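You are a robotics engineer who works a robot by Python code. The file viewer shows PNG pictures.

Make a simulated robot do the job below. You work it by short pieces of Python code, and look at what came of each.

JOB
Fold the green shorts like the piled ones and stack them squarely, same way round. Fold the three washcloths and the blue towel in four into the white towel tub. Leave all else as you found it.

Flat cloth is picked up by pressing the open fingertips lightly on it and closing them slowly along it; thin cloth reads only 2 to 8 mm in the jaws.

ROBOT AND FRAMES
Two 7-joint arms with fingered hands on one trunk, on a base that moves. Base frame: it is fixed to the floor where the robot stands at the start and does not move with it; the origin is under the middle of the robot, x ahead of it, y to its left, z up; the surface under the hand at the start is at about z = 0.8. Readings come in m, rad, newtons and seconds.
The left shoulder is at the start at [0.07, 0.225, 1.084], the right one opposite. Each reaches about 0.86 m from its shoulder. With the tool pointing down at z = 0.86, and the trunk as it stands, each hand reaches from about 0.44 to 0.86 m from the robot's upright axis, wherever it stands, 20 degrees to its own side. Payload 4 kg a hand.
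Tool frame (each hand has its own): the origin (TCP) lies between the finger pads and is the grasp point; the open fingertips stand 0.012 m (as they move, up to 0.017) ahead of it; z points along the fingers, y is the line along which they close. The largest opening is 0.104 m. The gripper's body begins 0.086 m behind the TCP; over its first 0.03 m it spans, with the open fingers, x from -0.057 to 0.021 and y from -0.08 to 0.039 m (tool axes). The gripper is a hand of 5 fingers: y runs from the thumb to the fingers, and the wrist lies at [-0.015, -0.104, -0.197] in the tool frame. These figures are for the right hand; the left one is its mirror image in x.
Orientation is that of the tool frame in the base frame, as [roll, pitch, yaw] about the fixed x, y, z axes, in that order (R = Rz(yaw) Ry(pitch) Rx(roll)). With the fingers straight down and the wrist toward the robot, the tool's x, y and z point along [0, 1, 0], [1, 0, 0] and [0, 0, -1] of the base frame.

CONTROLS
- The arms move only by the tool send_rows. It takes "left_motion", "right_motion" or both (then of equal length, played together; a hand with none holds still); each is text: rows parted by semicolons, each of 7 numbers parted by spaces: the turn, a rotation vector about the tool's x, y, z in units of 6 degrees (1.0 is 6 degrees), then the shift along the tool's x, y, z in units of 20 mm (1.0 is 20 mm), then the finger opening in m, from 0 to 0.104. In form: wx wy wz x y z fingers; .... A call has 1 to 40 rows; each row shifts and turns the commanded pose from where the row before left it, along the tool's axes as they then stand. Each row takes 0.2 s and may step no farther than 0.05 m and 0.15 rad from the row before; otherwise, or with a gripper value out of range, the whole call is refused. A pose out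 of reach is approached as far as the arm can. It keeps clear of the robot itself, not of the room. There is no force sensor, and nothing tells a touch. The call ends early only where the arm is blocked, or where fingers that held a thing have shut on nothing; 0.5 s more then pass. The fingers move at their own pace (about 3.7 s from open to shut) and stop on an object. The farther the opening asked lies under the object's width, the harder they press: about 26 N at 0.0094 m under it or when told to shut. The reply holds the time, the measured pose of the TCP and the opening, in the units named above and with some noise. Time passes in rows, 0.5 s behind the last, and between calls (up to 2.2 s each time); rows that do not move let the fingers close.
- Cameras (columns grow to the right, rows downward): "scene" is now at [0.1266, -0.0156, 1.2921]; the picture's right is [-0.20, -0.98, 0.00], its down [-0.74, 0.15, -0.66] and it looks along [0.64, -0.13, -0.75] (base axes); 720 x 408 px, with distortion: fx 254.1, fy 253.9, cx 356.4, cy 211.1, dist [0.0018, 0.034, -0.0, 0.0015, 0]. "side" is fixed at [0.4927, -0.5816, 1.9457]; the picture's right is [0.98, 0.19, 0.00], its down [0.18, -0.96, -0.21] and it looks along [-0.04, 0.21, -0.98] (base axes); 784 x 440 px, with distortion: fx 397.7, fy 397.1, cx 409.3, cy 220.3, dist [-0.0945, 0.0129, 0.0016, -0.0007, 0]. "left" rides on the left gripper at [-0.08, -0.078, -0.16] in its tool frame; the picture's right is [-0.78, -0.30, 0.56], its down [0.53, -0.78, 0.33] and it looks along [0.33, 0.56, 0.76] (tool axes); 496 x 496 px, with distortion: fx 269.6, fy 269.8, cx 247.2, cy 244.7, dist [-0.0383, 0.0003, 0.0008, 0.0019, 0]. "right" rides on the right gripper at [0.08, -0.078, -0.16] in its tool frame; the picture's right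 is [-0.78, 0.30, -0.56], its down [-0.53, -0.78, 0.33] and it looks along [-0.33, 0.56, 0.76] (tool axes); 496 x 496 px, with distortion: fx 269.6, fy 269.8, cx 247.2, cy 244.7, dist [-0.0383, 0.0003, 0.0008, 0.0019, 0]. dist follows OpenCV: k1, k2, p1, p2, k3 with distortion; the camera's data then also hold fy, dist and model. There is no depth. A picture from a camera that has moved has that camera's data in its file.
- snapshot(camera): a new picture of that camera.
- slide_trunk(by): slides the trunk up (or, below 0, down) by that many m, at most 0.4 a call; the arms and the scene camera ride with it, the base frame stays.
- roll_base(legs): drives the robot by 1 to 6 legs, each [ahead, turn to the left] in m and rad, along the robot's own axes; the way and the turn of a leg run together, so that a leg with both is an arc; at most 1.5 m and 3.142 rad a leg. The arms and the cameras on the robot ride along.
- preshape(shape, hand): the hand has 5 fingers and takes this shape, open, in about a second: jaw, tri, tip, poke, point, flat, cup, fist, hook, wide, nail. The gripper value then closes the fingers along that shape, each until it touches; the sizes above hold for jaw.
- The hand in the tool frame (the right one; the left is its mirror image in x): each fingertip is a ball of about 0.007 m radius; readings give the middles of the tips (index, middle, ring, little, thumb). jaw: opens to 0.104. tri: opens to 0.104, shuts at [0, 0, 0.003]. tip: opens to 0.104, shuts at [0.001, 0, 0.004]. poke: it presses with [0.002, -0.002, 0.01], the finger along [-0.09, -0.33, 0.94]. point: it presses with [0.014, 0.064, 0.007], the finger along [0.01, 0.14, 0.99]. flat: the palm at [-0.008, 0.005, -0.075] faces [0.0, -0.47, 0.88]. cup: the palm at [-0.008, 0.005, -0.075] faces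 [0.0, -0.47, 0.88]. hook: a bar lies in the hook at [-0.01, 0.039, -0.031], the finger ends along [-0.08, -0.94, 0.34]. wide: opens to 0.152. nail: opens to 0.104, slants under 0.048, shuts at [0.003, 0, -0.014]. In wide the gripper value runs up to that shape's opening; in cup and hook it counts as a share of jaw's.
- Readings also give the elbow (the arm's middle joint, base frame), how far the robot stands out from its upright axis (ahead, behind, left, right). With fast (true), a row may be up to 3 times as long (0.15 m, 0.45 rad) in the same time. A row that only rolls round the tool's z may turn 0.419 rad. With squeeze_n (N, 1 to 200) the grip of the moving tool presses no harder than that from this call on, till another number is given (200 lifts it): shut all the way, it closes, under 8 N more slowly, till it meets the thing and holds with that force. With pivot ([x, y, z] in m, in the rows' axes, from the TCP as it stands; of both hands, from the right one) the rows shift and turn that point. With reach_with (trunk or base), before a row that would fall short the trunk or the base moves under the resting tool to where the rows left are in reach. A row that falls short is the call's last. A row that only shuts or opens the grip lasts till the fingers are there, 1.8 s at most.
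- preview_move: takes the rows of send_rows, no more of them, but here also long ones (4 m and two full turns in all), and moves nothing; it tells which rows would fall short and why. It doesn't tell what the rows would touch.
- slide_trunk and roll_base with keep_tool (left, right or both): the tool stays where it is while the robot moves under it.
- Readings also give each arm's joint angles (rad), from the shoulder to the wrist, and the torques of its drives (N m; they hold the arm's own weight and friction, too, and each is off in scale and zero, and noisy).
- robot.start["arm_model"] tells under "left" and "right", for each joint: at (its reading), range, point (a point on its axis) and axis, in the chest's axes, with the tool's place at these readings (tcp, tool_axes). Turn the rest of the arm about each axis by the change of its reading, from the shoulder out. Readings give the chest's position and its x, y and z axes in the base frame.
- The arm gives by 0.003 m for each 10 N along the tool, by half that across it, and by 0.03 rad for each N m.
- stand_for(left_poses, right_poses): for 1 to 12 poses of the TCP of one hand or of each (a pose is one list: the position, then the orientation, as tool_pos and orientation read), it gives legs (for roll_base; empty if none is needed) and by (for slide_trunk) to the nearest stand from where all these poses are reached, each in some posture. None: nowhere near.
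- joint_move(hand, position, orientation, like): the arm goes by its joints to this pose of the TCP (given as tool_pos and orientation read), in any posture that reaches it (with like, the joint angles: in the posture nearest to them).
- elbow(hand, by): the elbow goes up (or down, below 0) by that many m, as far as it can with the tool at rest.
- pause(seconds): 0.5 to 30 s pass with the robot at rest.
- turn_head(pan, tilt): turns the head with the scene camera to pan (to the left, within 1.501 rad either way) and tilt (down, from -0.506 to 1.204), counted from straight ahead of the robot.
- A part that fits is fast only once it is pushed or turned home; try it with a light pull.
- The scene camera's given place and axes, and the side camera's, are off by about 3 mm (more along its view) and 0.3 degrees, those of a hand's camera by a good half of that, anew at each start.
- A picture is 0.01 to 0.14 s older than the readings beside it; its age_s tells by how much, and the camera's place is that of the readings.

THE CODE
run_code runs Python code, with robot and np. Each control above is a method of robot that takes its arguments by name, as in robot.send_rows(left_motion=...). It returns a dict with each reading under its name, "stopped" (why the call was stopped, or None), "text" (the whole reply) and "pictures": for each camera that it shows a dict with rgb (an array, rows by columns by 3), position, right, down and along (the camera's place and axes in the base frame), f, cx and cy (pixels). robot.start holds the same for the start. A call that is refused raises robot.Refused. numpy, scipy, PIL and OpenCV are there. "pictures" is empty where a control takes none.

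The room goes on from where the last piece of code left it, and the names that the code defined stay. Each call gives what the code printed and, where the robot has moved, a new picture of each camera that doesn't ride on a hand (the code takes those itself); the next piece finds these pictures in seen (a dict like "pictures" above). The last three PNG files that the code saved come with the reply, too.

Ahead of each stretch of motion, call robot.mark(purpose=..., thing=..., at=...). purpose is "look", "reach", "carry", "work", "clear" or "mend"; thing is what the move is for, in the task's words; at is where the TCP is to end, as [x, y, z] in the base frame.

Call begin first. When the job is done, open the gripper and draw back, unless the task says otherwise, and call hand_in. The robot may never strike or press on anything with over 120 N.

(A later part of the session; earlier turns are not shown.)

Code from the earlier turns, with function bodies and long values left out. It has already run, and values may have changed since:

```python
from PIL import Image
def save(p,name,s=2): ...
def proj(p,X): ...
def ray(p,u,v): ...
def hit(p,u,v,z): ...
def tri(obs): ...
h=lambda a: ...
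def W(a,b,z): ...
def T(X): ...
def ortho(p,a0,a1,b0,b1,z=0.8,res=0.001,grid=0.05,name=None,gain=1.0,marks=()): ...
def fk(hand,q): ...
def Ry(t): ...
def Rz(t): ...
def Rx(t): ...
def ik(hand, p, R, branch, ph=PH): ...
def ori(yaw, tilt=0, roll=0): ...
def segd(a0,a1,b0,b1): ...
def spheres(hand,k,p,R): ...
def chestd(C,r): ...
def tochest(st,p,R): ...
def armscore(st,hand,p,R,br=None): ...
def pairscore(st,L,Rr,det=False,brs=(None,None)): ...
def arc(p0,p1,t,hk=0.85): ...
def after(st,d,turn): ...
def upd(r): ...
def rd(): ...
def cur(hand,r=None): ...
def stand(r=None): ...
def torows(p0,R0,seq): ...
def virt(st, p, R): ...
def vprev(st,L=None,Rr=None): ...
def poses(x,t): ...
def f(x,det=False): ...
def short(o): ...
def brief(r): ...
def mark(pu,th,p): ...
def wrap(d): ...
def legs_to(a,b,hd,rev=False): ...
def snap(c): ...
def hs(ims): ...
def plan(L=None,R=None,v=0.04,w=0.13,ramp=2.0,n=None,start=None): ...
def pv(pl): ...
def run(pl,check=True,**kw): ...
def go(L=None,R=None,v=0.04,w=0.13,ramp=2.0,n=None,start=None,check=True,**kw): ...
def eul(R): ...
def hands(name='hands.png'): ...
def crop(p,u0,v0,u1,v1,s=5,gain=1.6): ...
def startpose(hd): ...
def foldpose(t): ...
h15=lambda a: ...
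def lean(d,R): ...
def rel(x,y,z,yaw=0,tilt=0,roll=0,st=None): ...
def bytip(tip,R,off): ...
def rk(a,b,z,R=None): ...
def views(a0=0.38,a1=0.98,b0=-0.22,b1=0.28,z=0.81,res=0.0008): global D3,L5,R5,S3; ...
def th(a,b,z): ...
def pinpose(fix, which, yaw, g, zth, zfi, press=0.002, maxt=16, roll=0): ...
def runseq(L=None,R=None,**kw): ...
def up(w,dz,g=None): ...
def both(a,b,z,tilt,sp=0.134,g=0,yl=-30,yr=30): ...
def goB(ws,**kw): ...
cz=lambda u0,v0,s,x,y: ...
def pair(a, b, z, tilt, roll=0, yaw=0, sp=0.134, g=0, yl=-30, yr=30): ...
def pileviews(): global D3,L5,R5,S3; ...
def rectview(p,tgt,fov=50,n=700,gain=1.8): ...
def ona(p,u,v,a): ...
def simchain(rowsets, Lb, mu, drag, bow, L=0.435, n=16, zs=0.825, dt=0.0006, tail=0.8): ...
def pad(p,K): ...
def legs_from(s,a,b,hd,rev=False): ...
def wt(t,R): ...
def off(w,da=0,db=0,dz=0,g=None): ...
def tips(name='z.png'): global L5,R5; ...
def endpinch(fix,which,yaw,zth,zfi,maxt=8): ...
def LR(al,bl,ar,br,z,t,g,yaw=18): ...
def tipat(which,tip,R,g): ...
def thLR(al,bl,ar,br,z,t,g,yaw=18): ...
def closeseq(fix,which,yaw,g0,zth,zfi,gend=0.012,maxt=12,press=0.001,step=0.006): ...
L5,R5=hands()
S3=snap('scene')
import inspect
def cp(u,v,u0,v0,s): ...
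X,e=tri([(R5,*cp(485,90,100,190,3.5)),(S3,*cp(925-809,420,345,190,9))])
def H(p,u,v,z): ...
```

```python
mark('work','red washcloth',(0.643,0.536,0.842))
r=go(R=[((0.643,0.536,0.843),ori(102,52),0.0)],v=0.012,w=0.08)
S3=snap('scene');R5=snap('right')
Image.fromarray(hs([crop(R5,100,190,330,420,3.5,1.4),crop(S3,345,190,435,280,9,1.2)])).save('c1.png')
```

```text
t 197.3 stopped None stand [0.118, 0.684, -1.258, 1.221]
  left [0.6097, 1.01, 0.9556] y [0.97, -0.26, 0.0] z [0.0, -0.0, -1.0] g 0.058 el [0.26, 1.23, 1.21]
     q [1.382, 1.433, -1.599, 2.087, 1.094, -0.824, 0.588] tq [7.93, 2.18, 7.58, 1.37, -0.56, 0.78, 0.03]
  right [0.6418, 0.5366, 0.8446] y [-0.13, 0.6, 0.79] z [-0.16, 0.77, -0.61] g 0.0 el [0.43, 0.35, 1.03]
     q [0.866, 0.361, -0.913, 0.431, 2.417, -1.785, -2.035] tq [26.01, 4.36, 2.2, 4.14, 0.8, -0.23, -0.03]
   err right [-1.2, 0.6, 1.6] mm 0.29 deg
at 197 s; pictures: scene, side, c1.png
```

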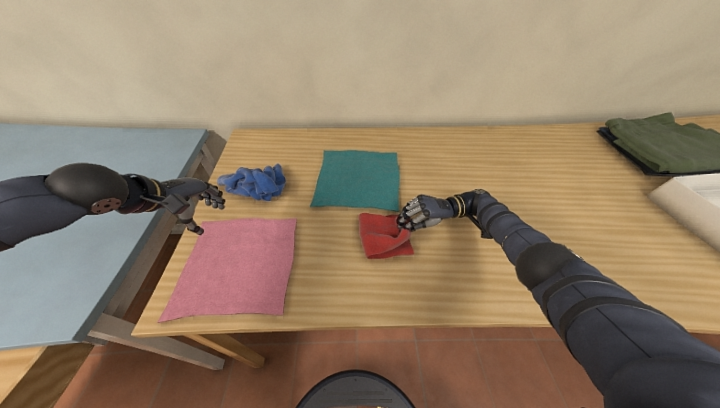

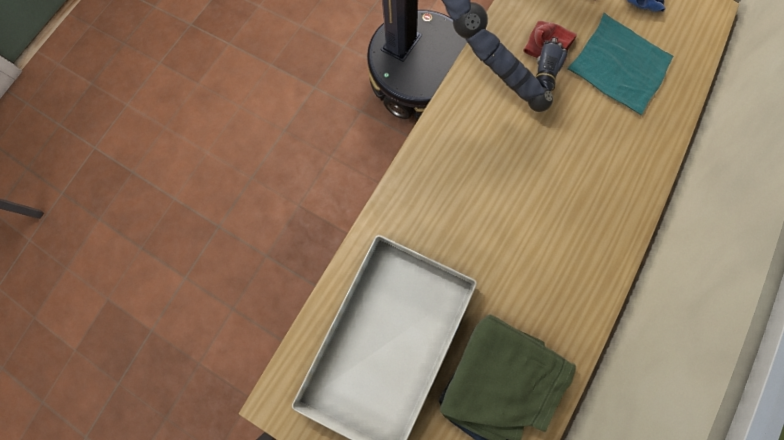

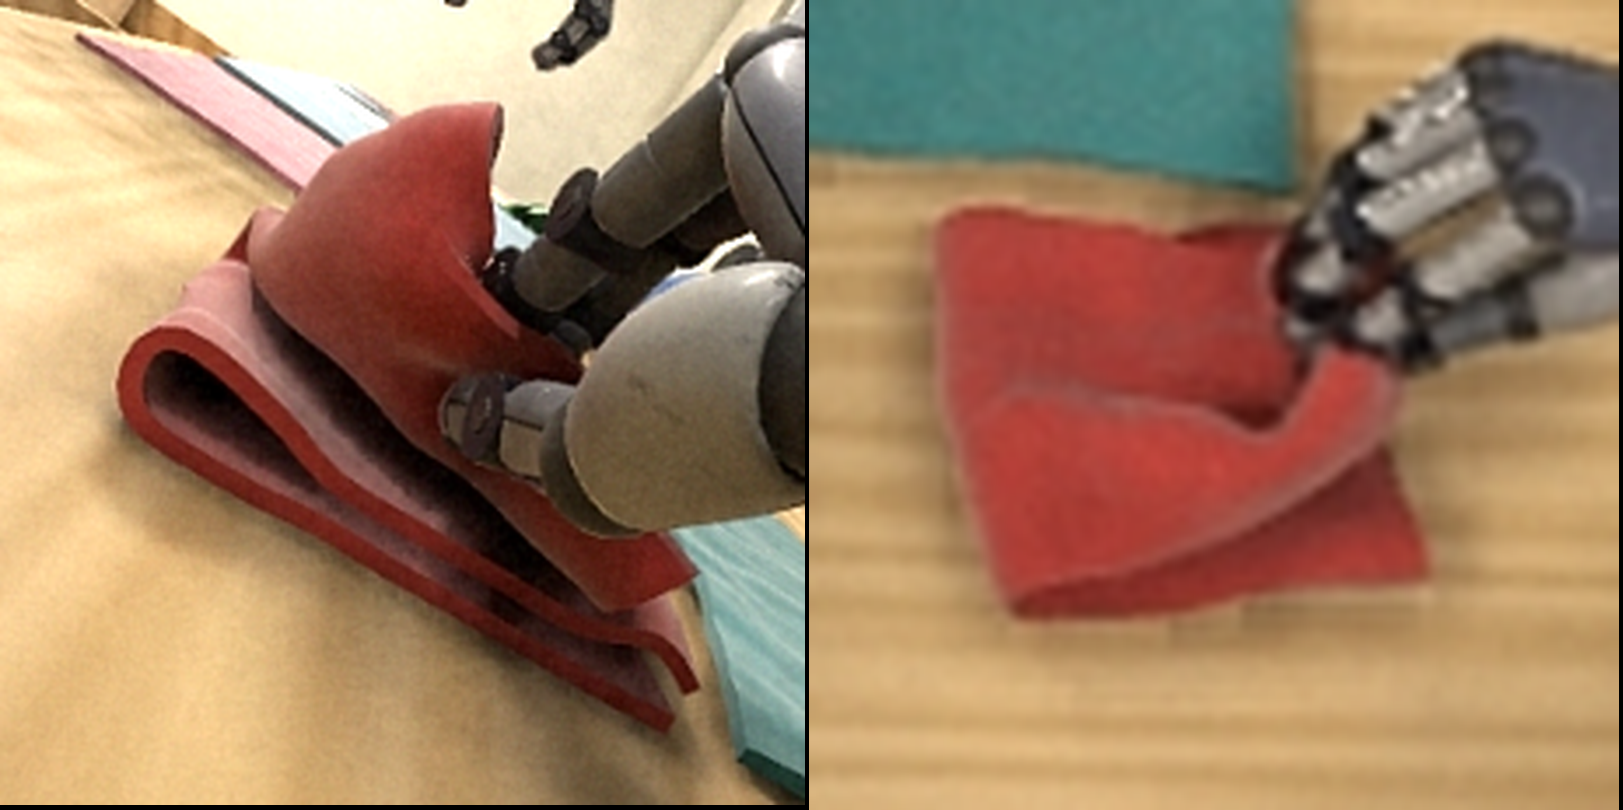

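```python
mark('clear','red washcloth',(0.64,0.49,0.89))
r=runseq(R=[((0.643,0.536,0.846),ori(102,52),0.018),((0.643,0.535,0.849),ori(102,52),0.035),((0.643,0.533,0.850),ori(102,52),0.035)])
r=go(R=[((0.64,0.50,0.858),ori(98,44),0.04),((0.64,0.49,0.89),ori(90,25),0.05)],v=0.02,w=0.12)
S3=snap('scene');R5=snap('right')
Image.fromarray(hs([crop(R5,60,150,330,420,3,1.4),crop(S3,345,190,435,280,9,1.2)])).save('c1.png')
```

```text
t 198.3 stopped None stand [0.118, 0.684, -1.258, 1.221]
  left [0.6098, 1.01, 0.9555] y [0.97, -0.26, 0.0] z [0.0, -0.0, -1.0] g 0.058 el [0.26, 1.23, 1.21]
     q [1.382, 1.433, -1.599, 2.087, 1.094, -0.824, 0.588] tq [7.5, 2.2, 7.55, 1.72, -0.69, 0.67, -0.03]
  right [0.6426, 0.5332, 0.8508] y [-0.13, 0.6, 0.79] z [-0.16, 0.77, -0.61] g 0.0358 el [0.43, 0.34, 1.03]
     q [0.862, 0.382, -0.904, 0.473, 2.421, -1.777, -2.011] tq [26.13, 3.58, 2.3, 3.32, 0.88, -0.25, -0.11]
   err right [-0.4, 0.2, 0.8] mm 0.17 deg
t 200.1 stopped None stand [0.118, 0.684, -1.258, 1.222]
  left [0.6098, 1.0099, 0.9555] y [0.97, -0.26, 0.0] z [0.0, -0.0, -1.0] g 0.058 el [0.26, 1.23, 1.21]
     q [1.381, 1.431, -1.6, 2.087, 1.093, -0.822, 0.59] tq [8.74, 2.17, 8.34, 1.76, -0.61, 0.74, 0.04]
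  right [0.6394, 0.4901, 0.8911] y [-0.0, 0.91, 0.42] z [-0.0, 0.42, -0.91] g 0.0486 el [0.36, 0.22, 1.07]
     q [0.831, 0.824, -0.981, 1.318, 2.197, -1.206, -1.508] tq [22.45, 6.48, 5.18, 2.53, 0.85, 0.21, -0.04]
   err right [-0.6, 0.1, 1.1] mm 0.1 deg
at 200 s; pictures: scene, side, c1.png
```

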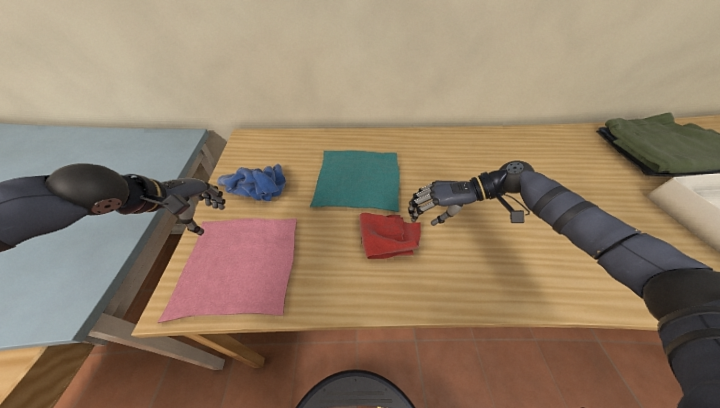

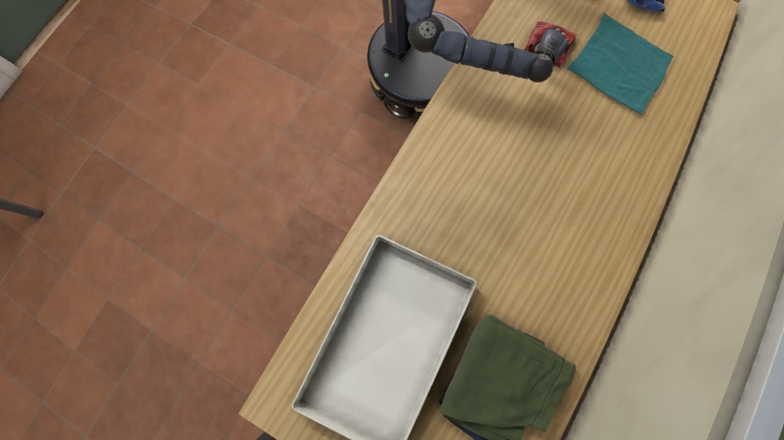

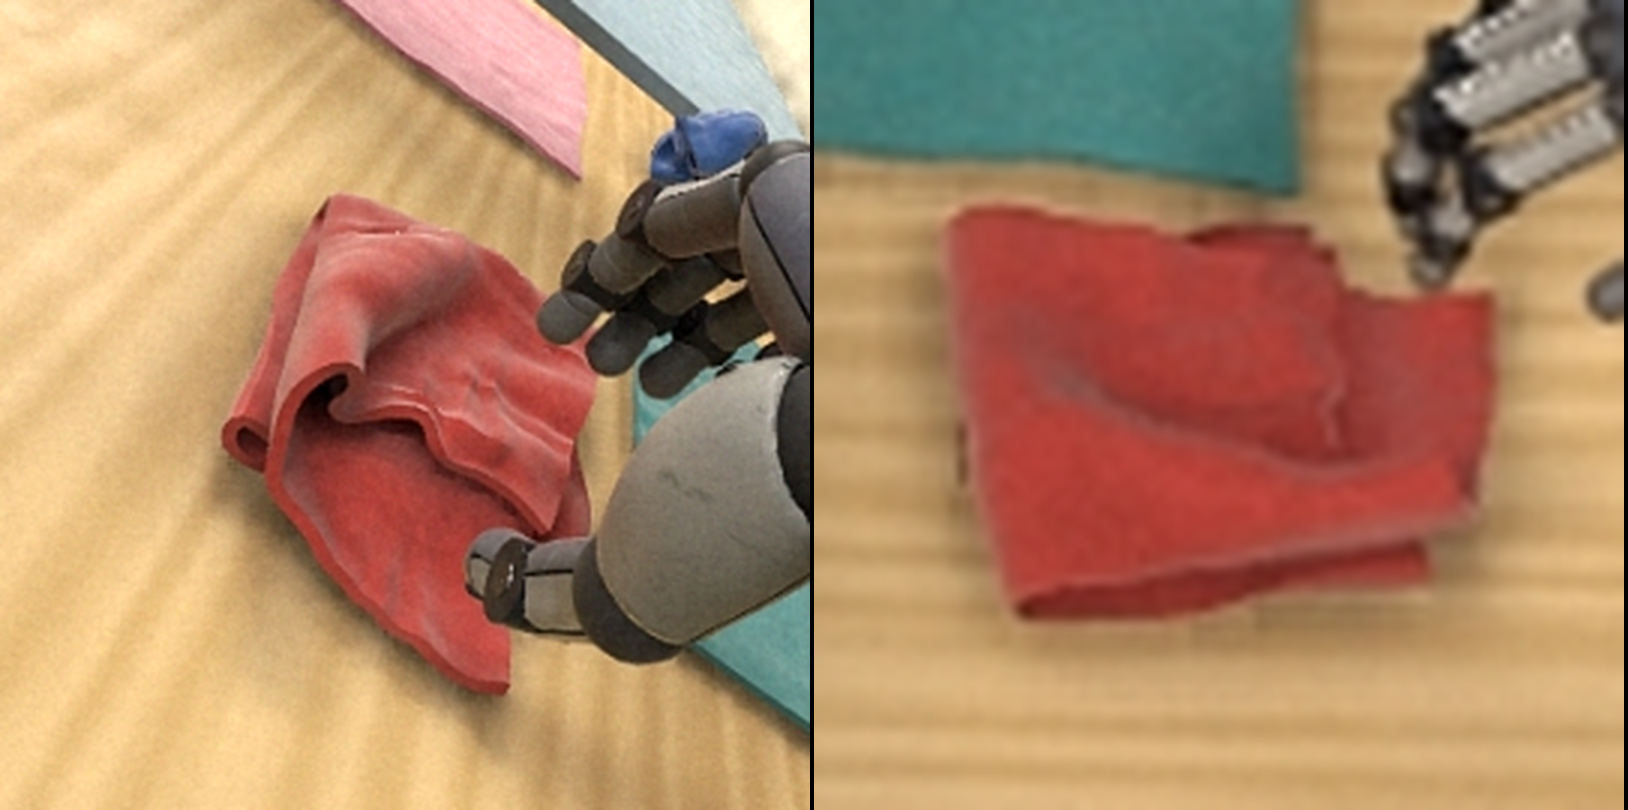

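```python
D3=snap('side')
cR=lambda u,v:(R5,*cp(u,v,60,150,3)); cS=lambda u,v:(S3,*cp(u-814,v,345,190,9))
for nm,a_,b_ in [('inner far corner',cR(507,685),cS(1493,295)),('crease end top',cR(358,370),cS(1470,490)),('outer far corner',cR(548,530),cS(1335,262)),('lower crease end',cR(222,440),cS(1430,578)),('2nd fold near',cR(328,198),cS(1020,605))]:
    X,e=tri([a_,b_]);print(nm,T(X).round(3),e)
for z in(0.81,0.82,0.83,0.84):print(z,H(*cR(548,530),z),H(*cR(507,685),z),H(*cR(358,370),z))
Image.fromarray(hs([ortho(S3,0.52,0.76,0.44,0.72,z=0.82,res=0.0004,gain=1.3),ortho(R5,0.52,0.76,0.44,0.72,z=0.82,res=0.0004,gain=1.3)])).save('o1.png')
Image.fromarray(crop(R5,110,190,290,400,5,1.5)).save('c1.png')
```

```text
inner far corner [0.686 0.48  0.81 ] [array([-3.5, -0.2]), array([-0., -1.])]
crease end top [0.593 0.514 0.852] [array([-11.6,  -0.6]), array([-0.9, -3.4])]
outer far corner [0.692 0.533 0.82 ] [array([-1.8, -0.1]), array([ 0. , -0.6])]
lower crease end [0.583 0.517 0.803] [array([-2.3,  0. ]), array([-0.3, -0.6])]
2nd fold near [0.574 0.644 0.811] [array([-2.5, -0.2]), array([-0.3, -1.1])]
0.81 [0.702 0.544 0.81 ] [0.69  0.481 0.81 ] [0.615 0.567 0.81 ]
0.82 [0.694 0.534 0.82 ] [0.683 0.474 0.82 ] [0.612 0.556 0.82 ]
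0.83 [0.687 0.524 0.83 ] [0.676 0.468 0.83 ] [0.609 0.545 0.83 ]
0.84 [0.68  0.514 0.84 ] [0.67  0.461 0.84 ] [0.606 0.534 0.84 ]
at 200 s; pictures: o1.png, c1.png
```

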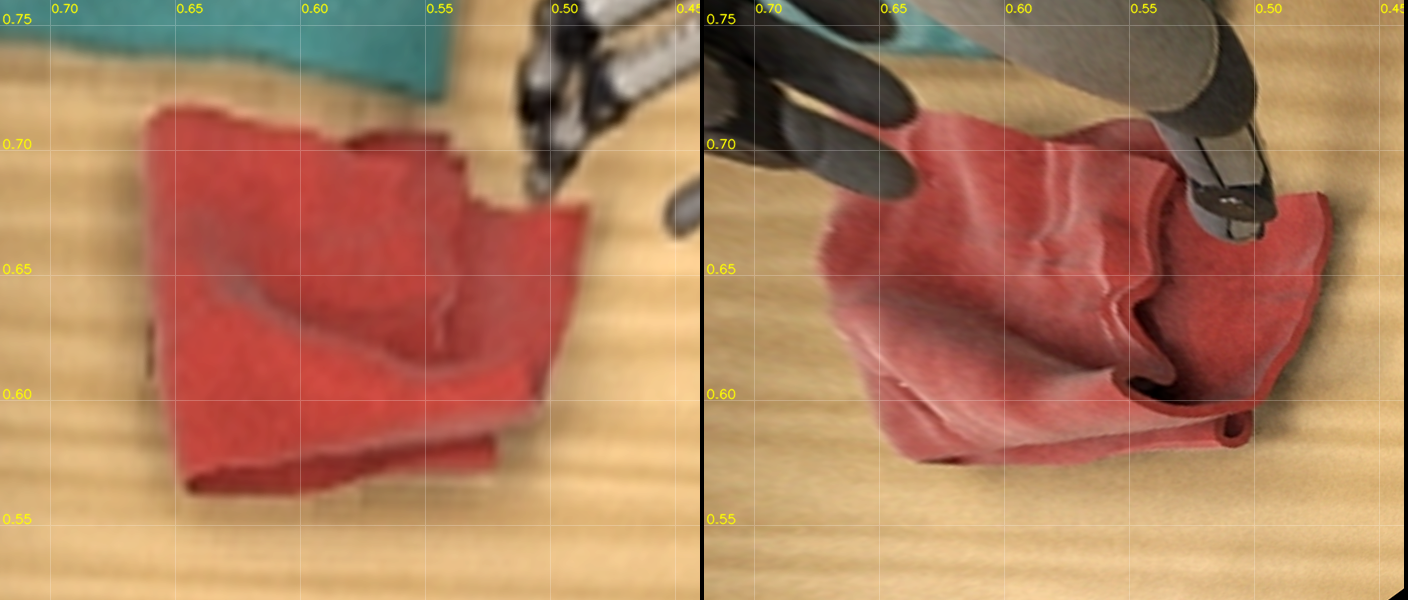

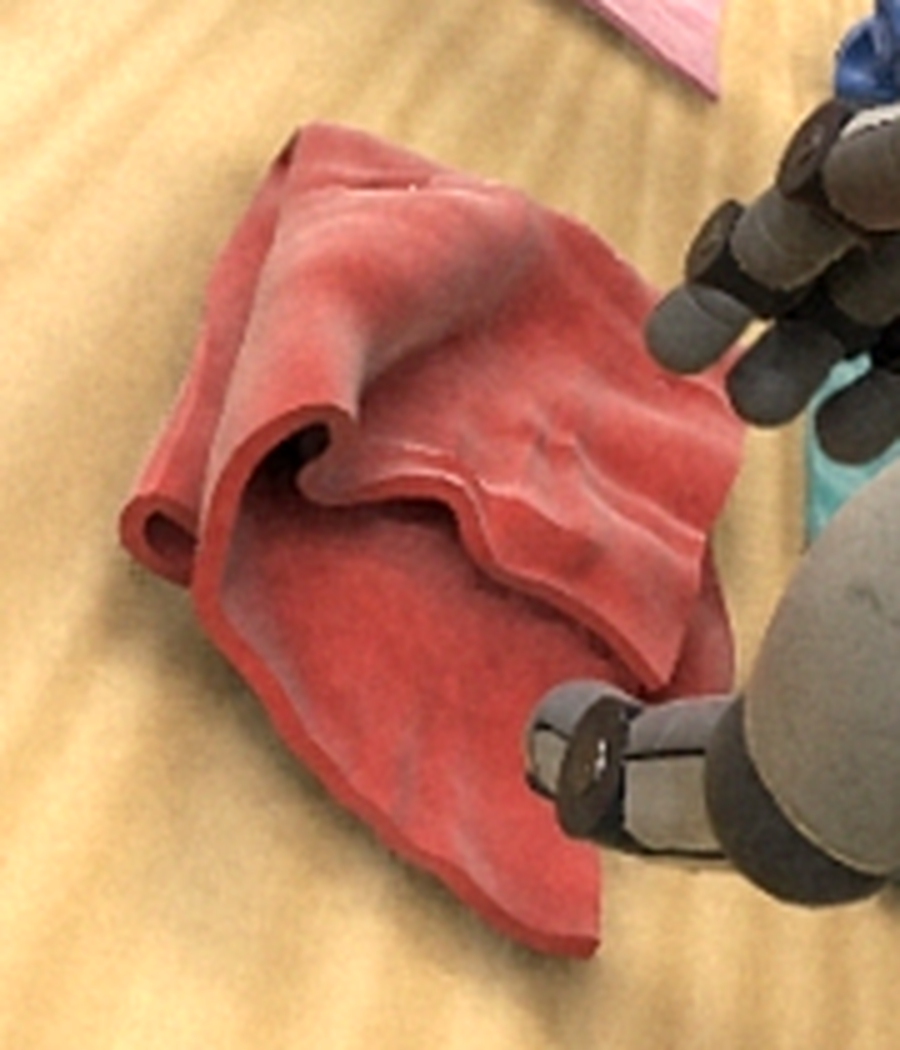

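```python
mark('mend','red washcloth',(0.68,0.485,0.815))
g=0.06
w0=tipat('f',(0.650,0.499,0.83),ori(90,-3),g); w1=tipat('f',(0.650,0.499,0.8095),ori(90,-4),g)
w2=tipat('f',(0.670,0.509,0.8098),ori(96,-4),g); w3=tipat('f',(0.688,0.521,0.8115),ori(102,-4),g)
r=go(R=[w0,w1],v=0.025,w=0.13)
S3=snap('scene');R5=snap('right');a1=hs([crop(R5,110,150,330,400,3,1.4),crop(S3,345,190,445,273,9,1.2)])
Image.fromarray(a1).save('c1.png')
```

```text
t 201.9 stopped None stand [0.118, 0.684, -1.258, 1.222]
  left [0.6097, 1.01, 0.9557] y [0.97, -0.26, 0.0] z [0.0, -0.0, -1.0] g 0.058 el [0.26, 1.23, 1.21]
     q [1.382, 1.433, -1.599, 2.087, 1.093, -0.822, 0.588] tq [7.43, 1.66, 7.5, 1.41, -0.69, 0.73, 0.11]
  right [0.6494, 0.4628, 0.8179] y [-0.0, 1.0, -0.07] z [0.01, -0.07, -1.0] g 0.058 el [0.39, 0.24, 1.09]
     q [0.977, 0.764, -1.237, 1.339, 1.733, -1.133, -1.232] tq [22.16, 4.9, 4.69, 1.74, 0.52, 0.54, -0.15]
   err right [-0.6, 0.4, 1.8] mm 0.43 deg
at 202 s; pictures: scene, side, c1.png
```

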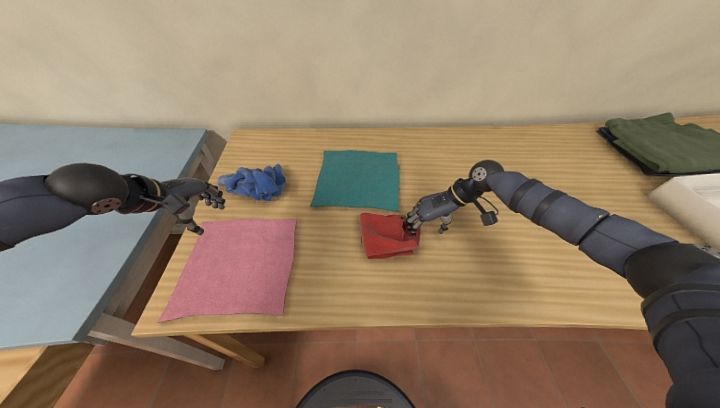

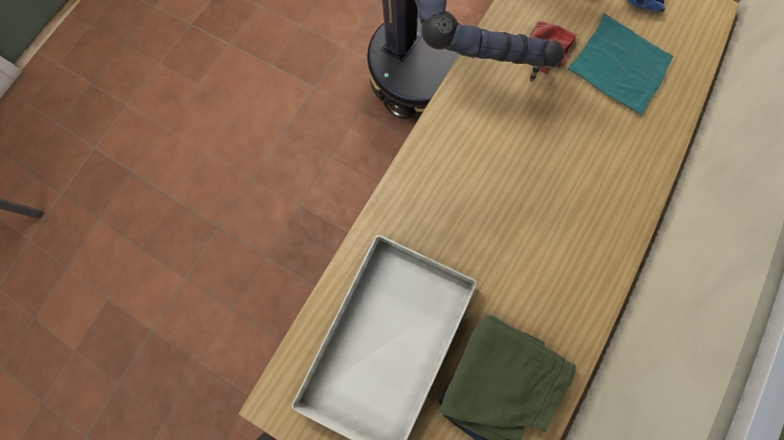

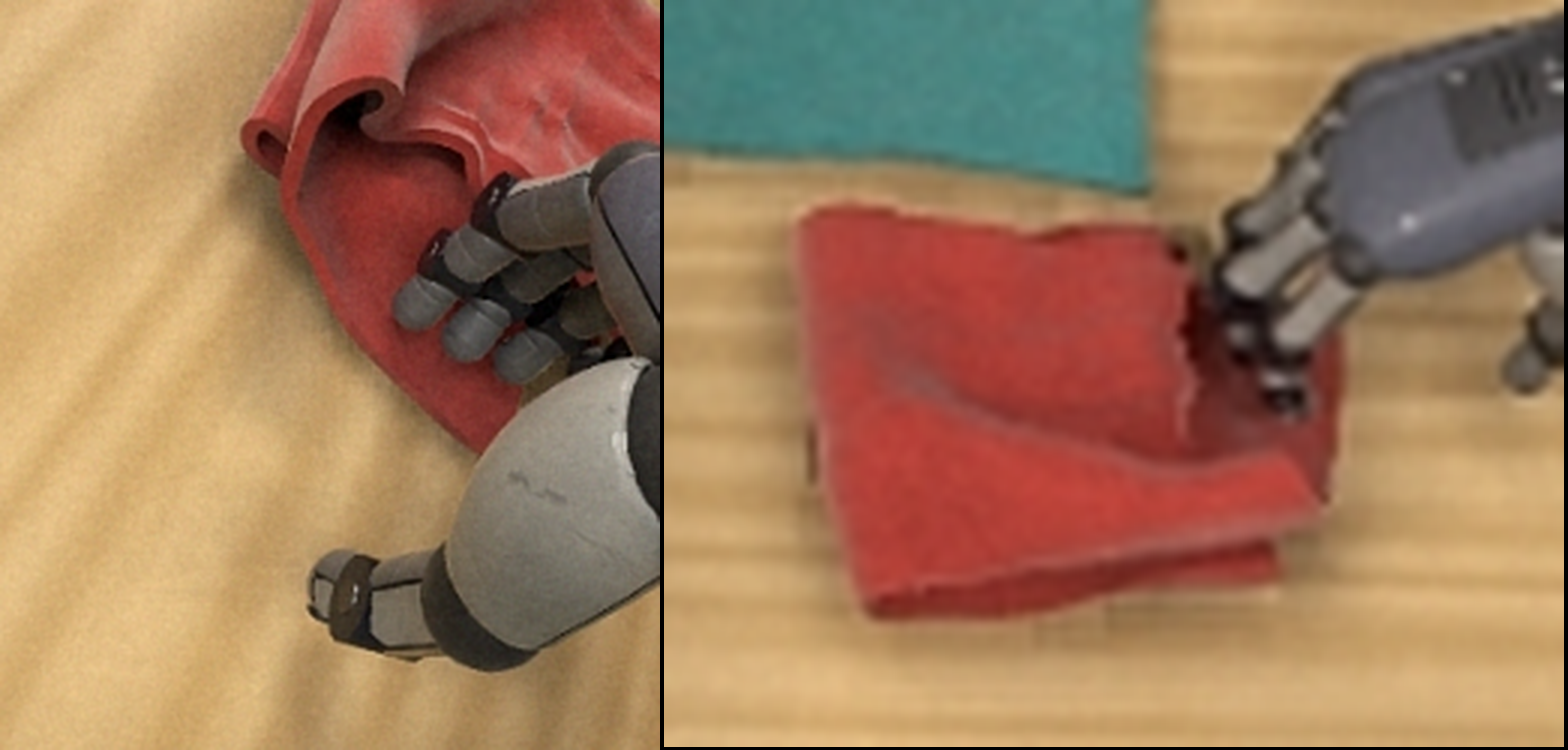

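```python
r=go(R=[off(w1,0.002,0.001,-0.001),off(w2,0,0,-0.001),off(w3,0,0,-0.001)],v=0.01,w=0.08)
S3=snap('scene');R5=snap('right');a1=hs([crop(R5,110,130,330,380,3,1.4),crop(S3,345,190,445,273,9,1.2)])
Image.fromarray(a1).save('c1.png')
```

```text
t 203.9 stopped None stand [0.118, 0.684, -1.256, 1.222]
  left [0.6098, 1.01, 0.9556] y [0.97, -0.26, 0.0] z [0.0, -0.0, -1.0] g 0.058 el [0.26, 1.23, 1.21]
     q [1.382, 1.433, -1.599, 2.087, 1.093, -0.824, 0.588] tq [7.4, 2.05, 7.53, 1.71, -0.7, 0.73, 0.1]
  right [0.695, 0.4851, 0.8184] y [-0.21, 0.98, -0.07] z [0.01, -0.07, -1.0] g 0.0598 el [0.44, 0.3, 1.09]
     q [1.07, 0.531, -1.236, 0.983, 1.761, -1.319, -1.517] tq [27.1, 2.62, 4.18, 1.91, 0.55, 0.27, -0.11]
   err right [-0.6, -0.1, 1.3] mm 0.1 deg
at 204 s; pictures: scene, side, c1.png
```

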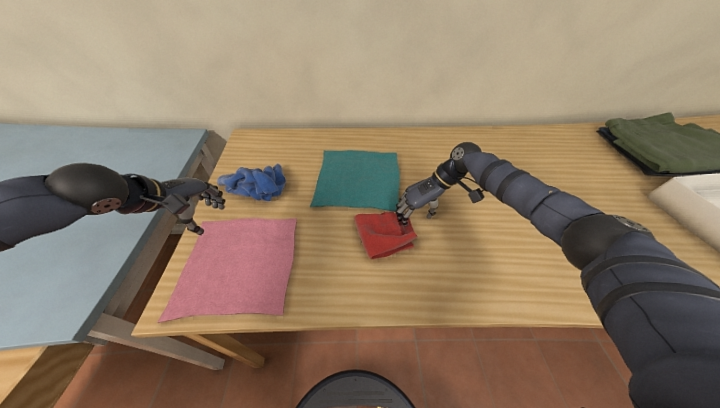

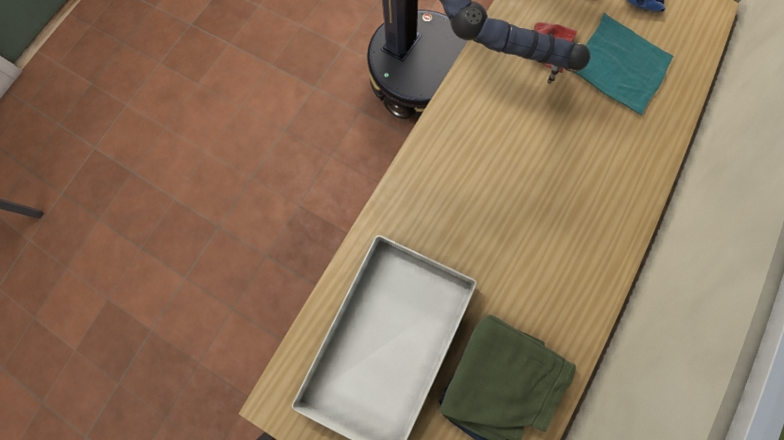

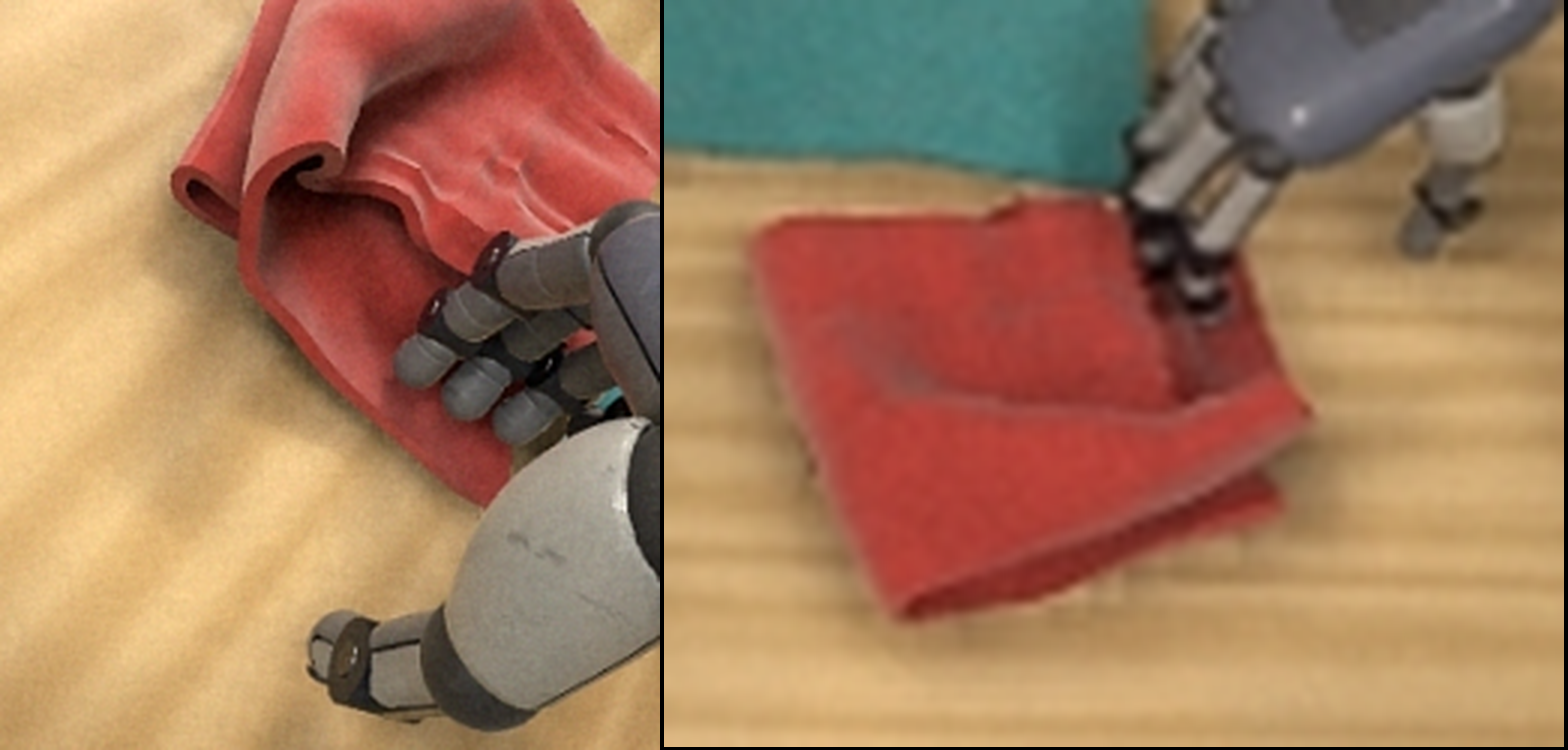

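```python
mark('reach','red washcloth, blue towel',(0.645,0.645,0.89))
pr,Rr=cur('right');pl,Rl=cur('left')
r=go(L=[((0.63,1.01,0.957),ori(-15),0.06),((0.70,1.0,0.96),ori(-12,5),0.07),((0.79,0.99,0.955),ori(-10,10),0.07)],
     R=[((0.695,0.483,0.86),ori(102,-2),0.062),((0.67,0.56,0.895),ori(102,0),0.066),((0.645,0.64,0.89),ori(102,-6),0.066)],v=0.04)
views(0.5,1.05,0.45,1.15,0.815,0.0009)
```

```text
t 206.0 stopped None stand [0.118, 0.684, -1.264, 1.222]
  left [0.7902, 0.9905, 0.9563] y [0.97, -0.17, 0.17] z [0.17, -0.03, -0.99] g 0.067 el [0.39, 1.17, 1.19]
     q [1.391, 1.011, -1.585, 1.532, 1.037, -0.67, 0.62] tq [13.9, 2.3, 8.54, 1.29, -0.81, 0.94, 0.13]
  right [0.6449, 0.64, 0.8914] y [-0.21, 0.97, -0.1] z [0.03, -0.1, -0.99] g 0.0646 el [0.47, 0.33, 1.11]
     q [1.173, 0.428, -1.33, 1.382, 1.642, -1.236, -0.967] tq [26.8, 0.91, 5.31, 2.25, 0.58, 0.55, -0.17]
   err left [0.2, 0.5, 1.3] mm 0.3 deg
   err right [-0.1, -0.0, 1.4] mm 0.26 deg
at 206 s; pictures: scene, side, hands.png, o1.png
```

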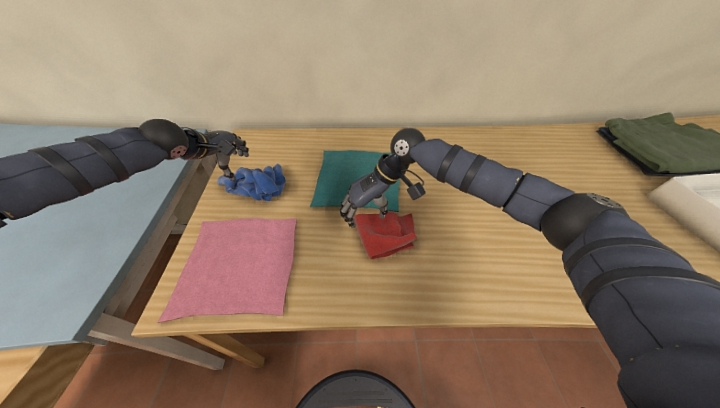

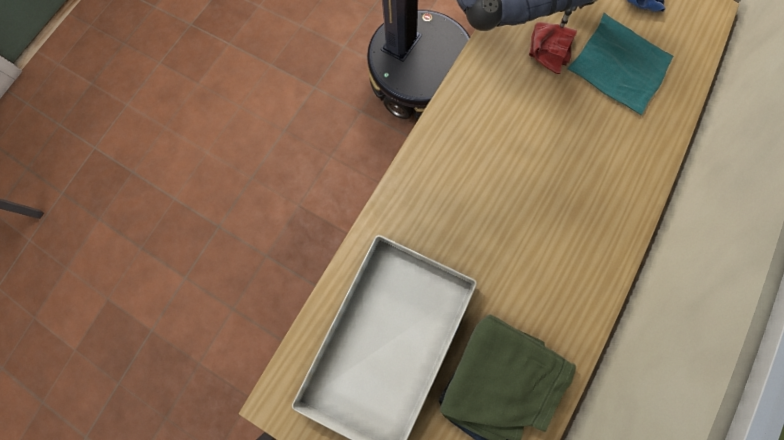

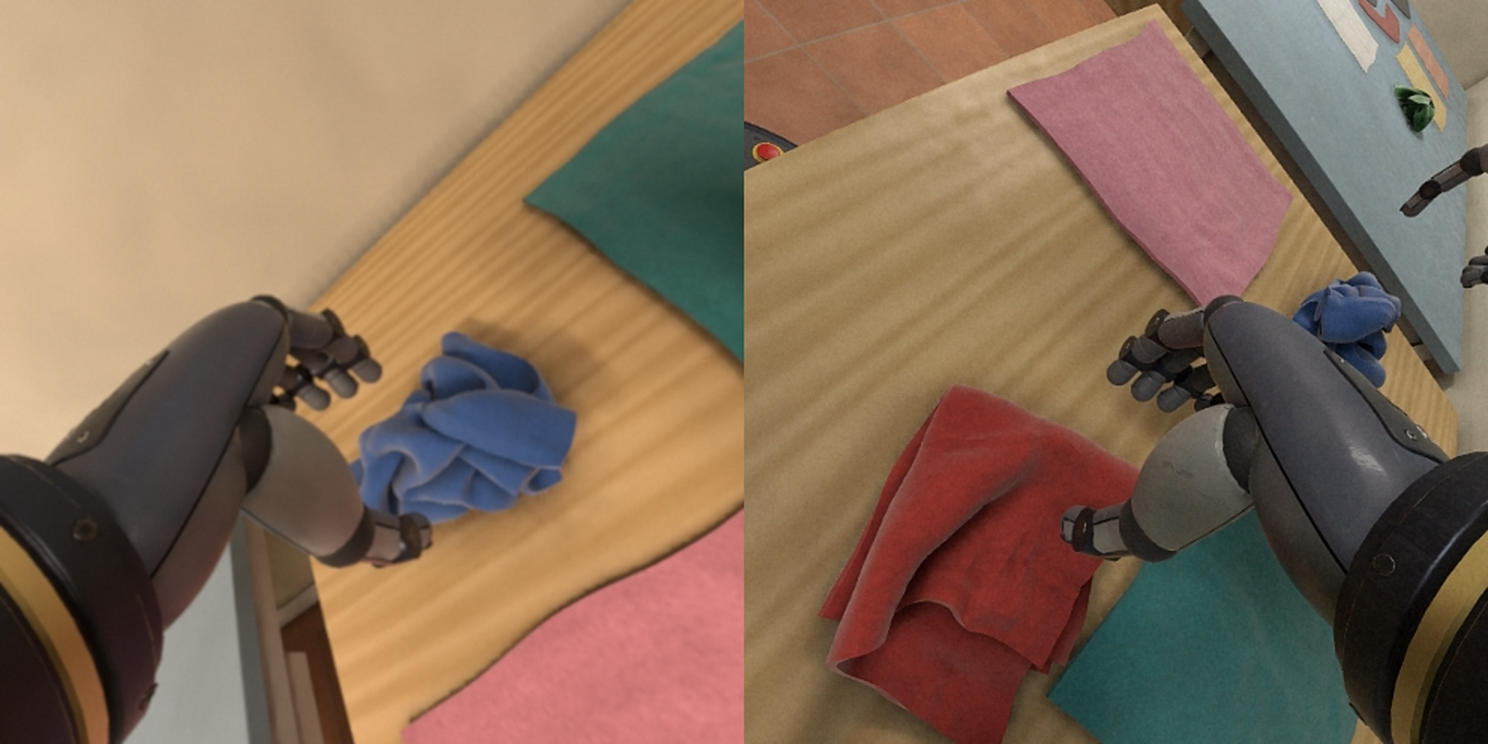

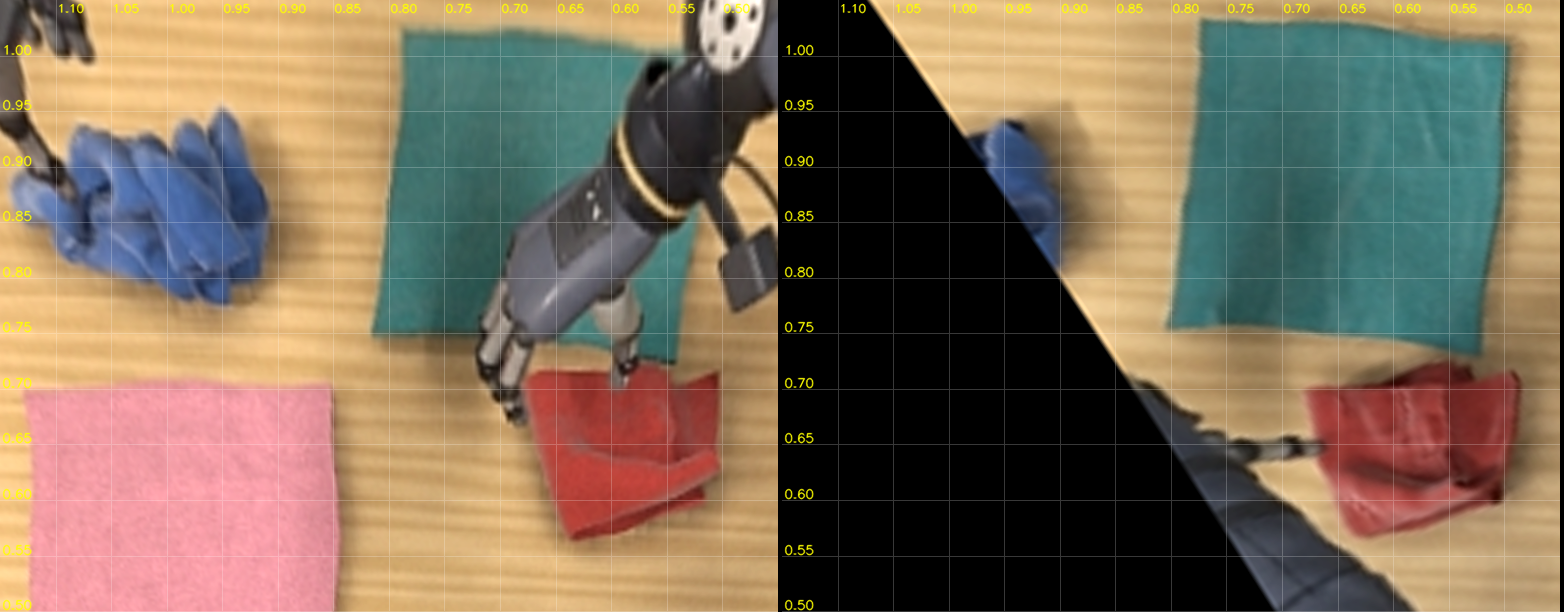

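```python
def avg(c,n=6):
    ps=[snap(c) for _ in range(n)];p=dict(ps[0]);p['rgb']=np.mean([q['rgb'] for q in ps],0).round().astype(np.uint8);return p
L6=avg('left');R6=avg('right');S6=avg('scene');D6=avg('side')
Image.fromarray(hs([crop(L6,225,210,395,360,5,1.7),crop(R6,355,170,450,265,7.9,2.0)])).save('c1.png')
Image.fromarray(hs([crop(S6,210,155,295,210,10,1.4),crop(R6,40,245,280,496,2.8,1.5)])).save('c2.png')
```

```text
at 206 s; pictures: c1.png, c2.png
```

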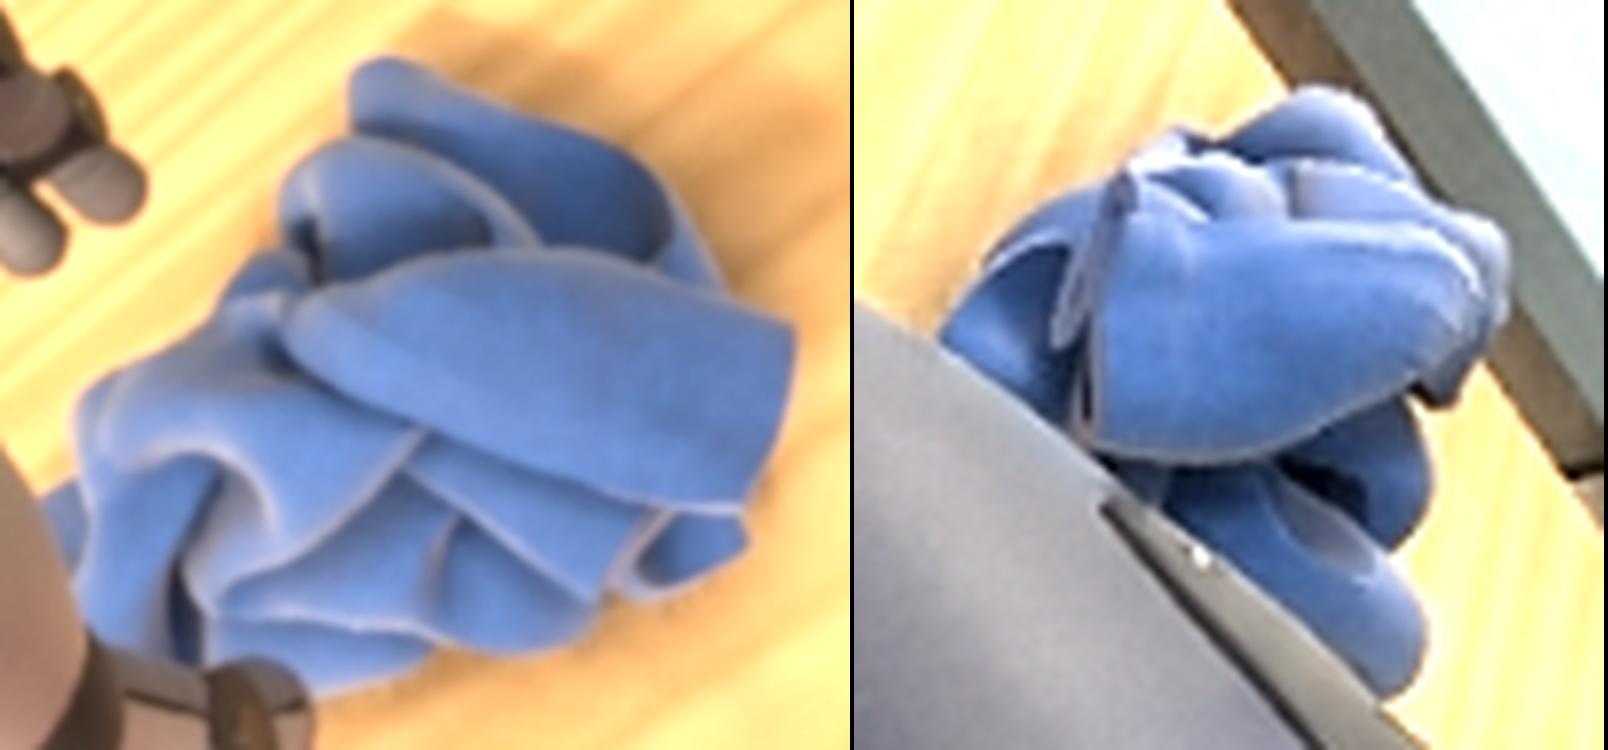

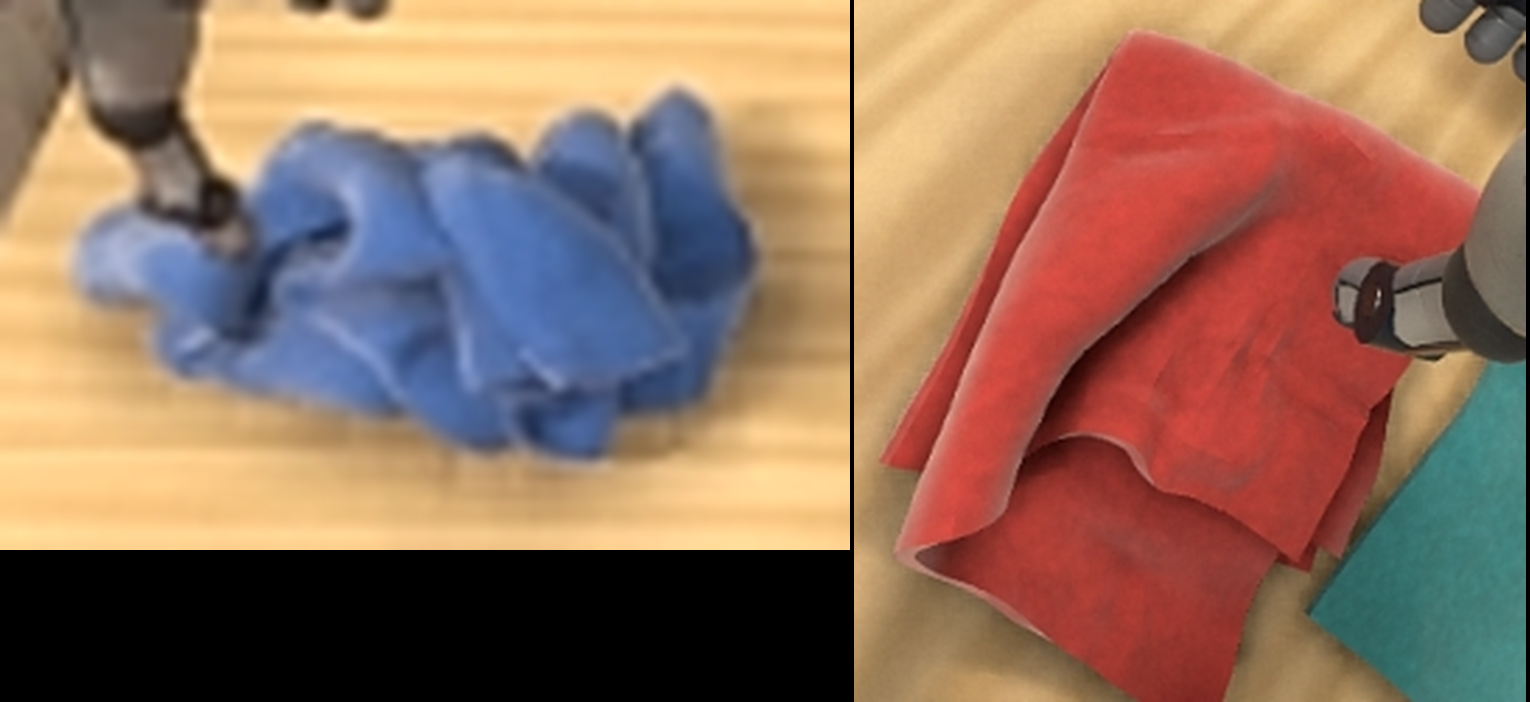

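```python
cL=lambda u,v:(L6,*cp(u,v,225,210,5)); cS=lambda u,v:(S6,*cp(u,v,210,155,10)); cR=lambda u,v:(R6,*cp(u-853,v,355,170,7.9))
for nm,o in [('end right',[cL(795,325),cS(685,350),cR(1090,440)]),('end left',[cL(745,510),cS(555,385),cR(1112,212)]),('far end',[cL(285,325),cS(430,165),cR(1470,290)]),('loop bottom',[cL(640,595),cS(540,455)]),('far right knob',[cL(385,58),cS(675,90),cR(1410,680)])]:
    X,e=tri(o);print(nm,T(X).round(3),np.round(e,1).tolist())
cR2=lambda u,v:(R6,*cp(u-853,v,40,245,2.8))
for z in(0.808,0.815,0.822): print(z,[H(*cR2(u,v),z).tolist() for u,v in[(1133,32),(1290,90),(1478,190)]])
Image.fromarray(hs([ortho(S6,0.53,0.77,0.46,0.72,z=0.815,res=0.0005,gain=1.3),ortho(R6,0.53,0.77,0.46,0.72,z=0.815,res=0.0005,gain=1.3),ortho(D6,0.53,0.77,0.46,0.72,z=0.815,res=0.0005,gain=1.3)])).save('o1.png')
```

```text
end right [0.797 0.911 0.842] [[-1.0, 2.4], [0.9, -0.6], [-0.2, -0.6]]
end left [0.769 0.941 0.858] [[-1.7, 3.3], [1.2, -0.4], [0.1, -0.5]]
far end [0.841 0.987 0.883] [[-0.4, 4.5], [1.1, -0.8], [0.4, -0.0]]
loop bottom [0.792 0.969 0.798] [[-0.3, 1.1], [0.3, -0.2]]
far right knob [0.901 0.933 0.856] [[3.6, 4.3], [-0.6, 0.2], [4.7, 2.7]]
0.808 [[0.575, 0.636, 0.808], [0.627, 0.658, 0.808], [0.711, 0.68, 0.808]]
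0.815 [[0.575, 0.634, 0.815], [0.626, 0.655, 0.815], [0.707, 0.677, 0.815]]
0.822 [[0.575, 0.632, 0.822], [0.625, 0.653, 0.822], [0.703, 0.673, 0.822]]
at 206 s; pictures: o1.png
```

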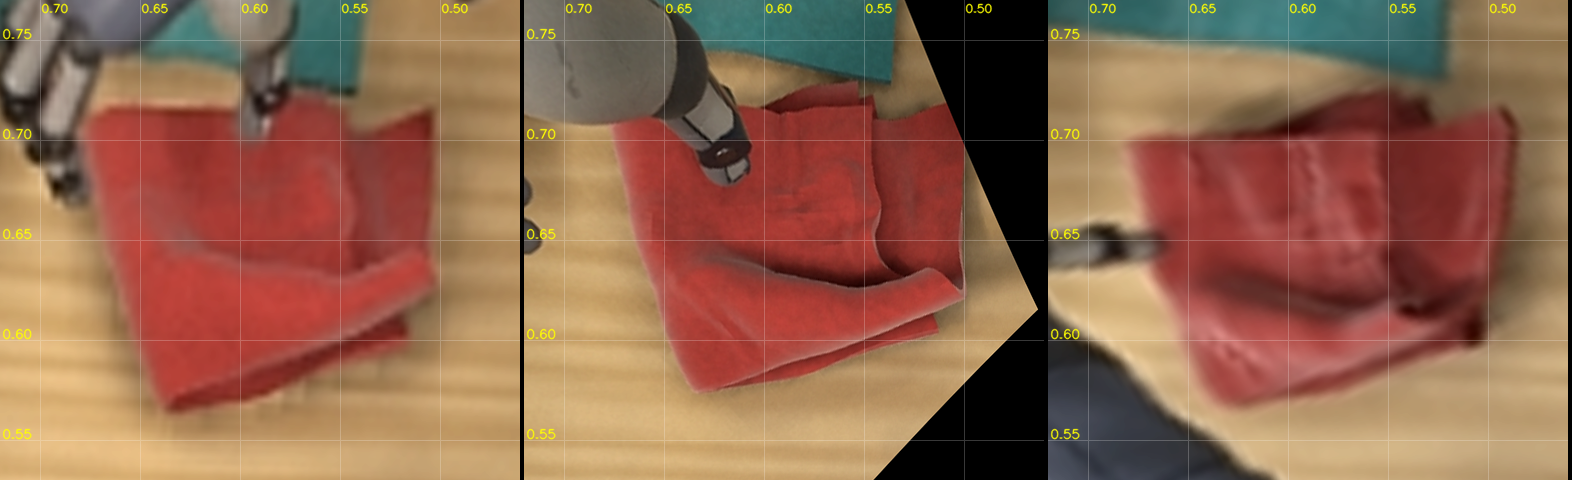

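```python
fixR=(0.6526,0.611)
wR=pinpose(fixR,'t',107,0.054,0.8225,0.807,press=0.001,maxt=16)
wL=(np.array((0.801,0.935,0.850)),ori(-46,-8),0.06)
mark('reach','red washcloth, blue towel',tuple(wR[0]))
r=go(L=[(np.array((0.80,0.945,0.90)),ori(-42,-4),0.06),wL],R=[up(wR,0.03),wR],v=0.025,w=0.13)
tips();S3=snap('scene');Image.fromarray(crop(S3,200,120,440,270,5,1.3)).save('c1.png')
```

```text
t 208.3 stopped None stand [0.118, 0.684, -1.258, 1.221]
  left [0.8008, 0.9353, 0.8508] y [0.69, -0.71, -0.13] z [-0.09, 0.1, -0.99] g 0.0584 el [0.47, 1.08, 1.14]
     q [1.279, 0.611, -1.539, 0.897, 1.765, -0.876, -0.621] tq [18.28, 2.04, 5.76, 1.93, -0.06, 0.67, 0.11]
  right [0.6423, 0.6443, 0.819] y [-0.28, 0.94, -0.21] z [0.06, -0.2, -0.98] g 0.054 el [0.47, 0.36, 1.08]
     q [1.108, 0.332, -1.408, 1.253, 1.536, -1.208, -1.068] tq [24.89, 0.76, 4.66, 1.82, 0.38, 0.62, -0.12]
   err left [-0.2, 0.3, 0.8] mm 0.42 deg
   err right [-0.2, 0.4, 1.9] mm 0.25 deg
at 208 s; pictures: scene, side, z.png, c1.png
```

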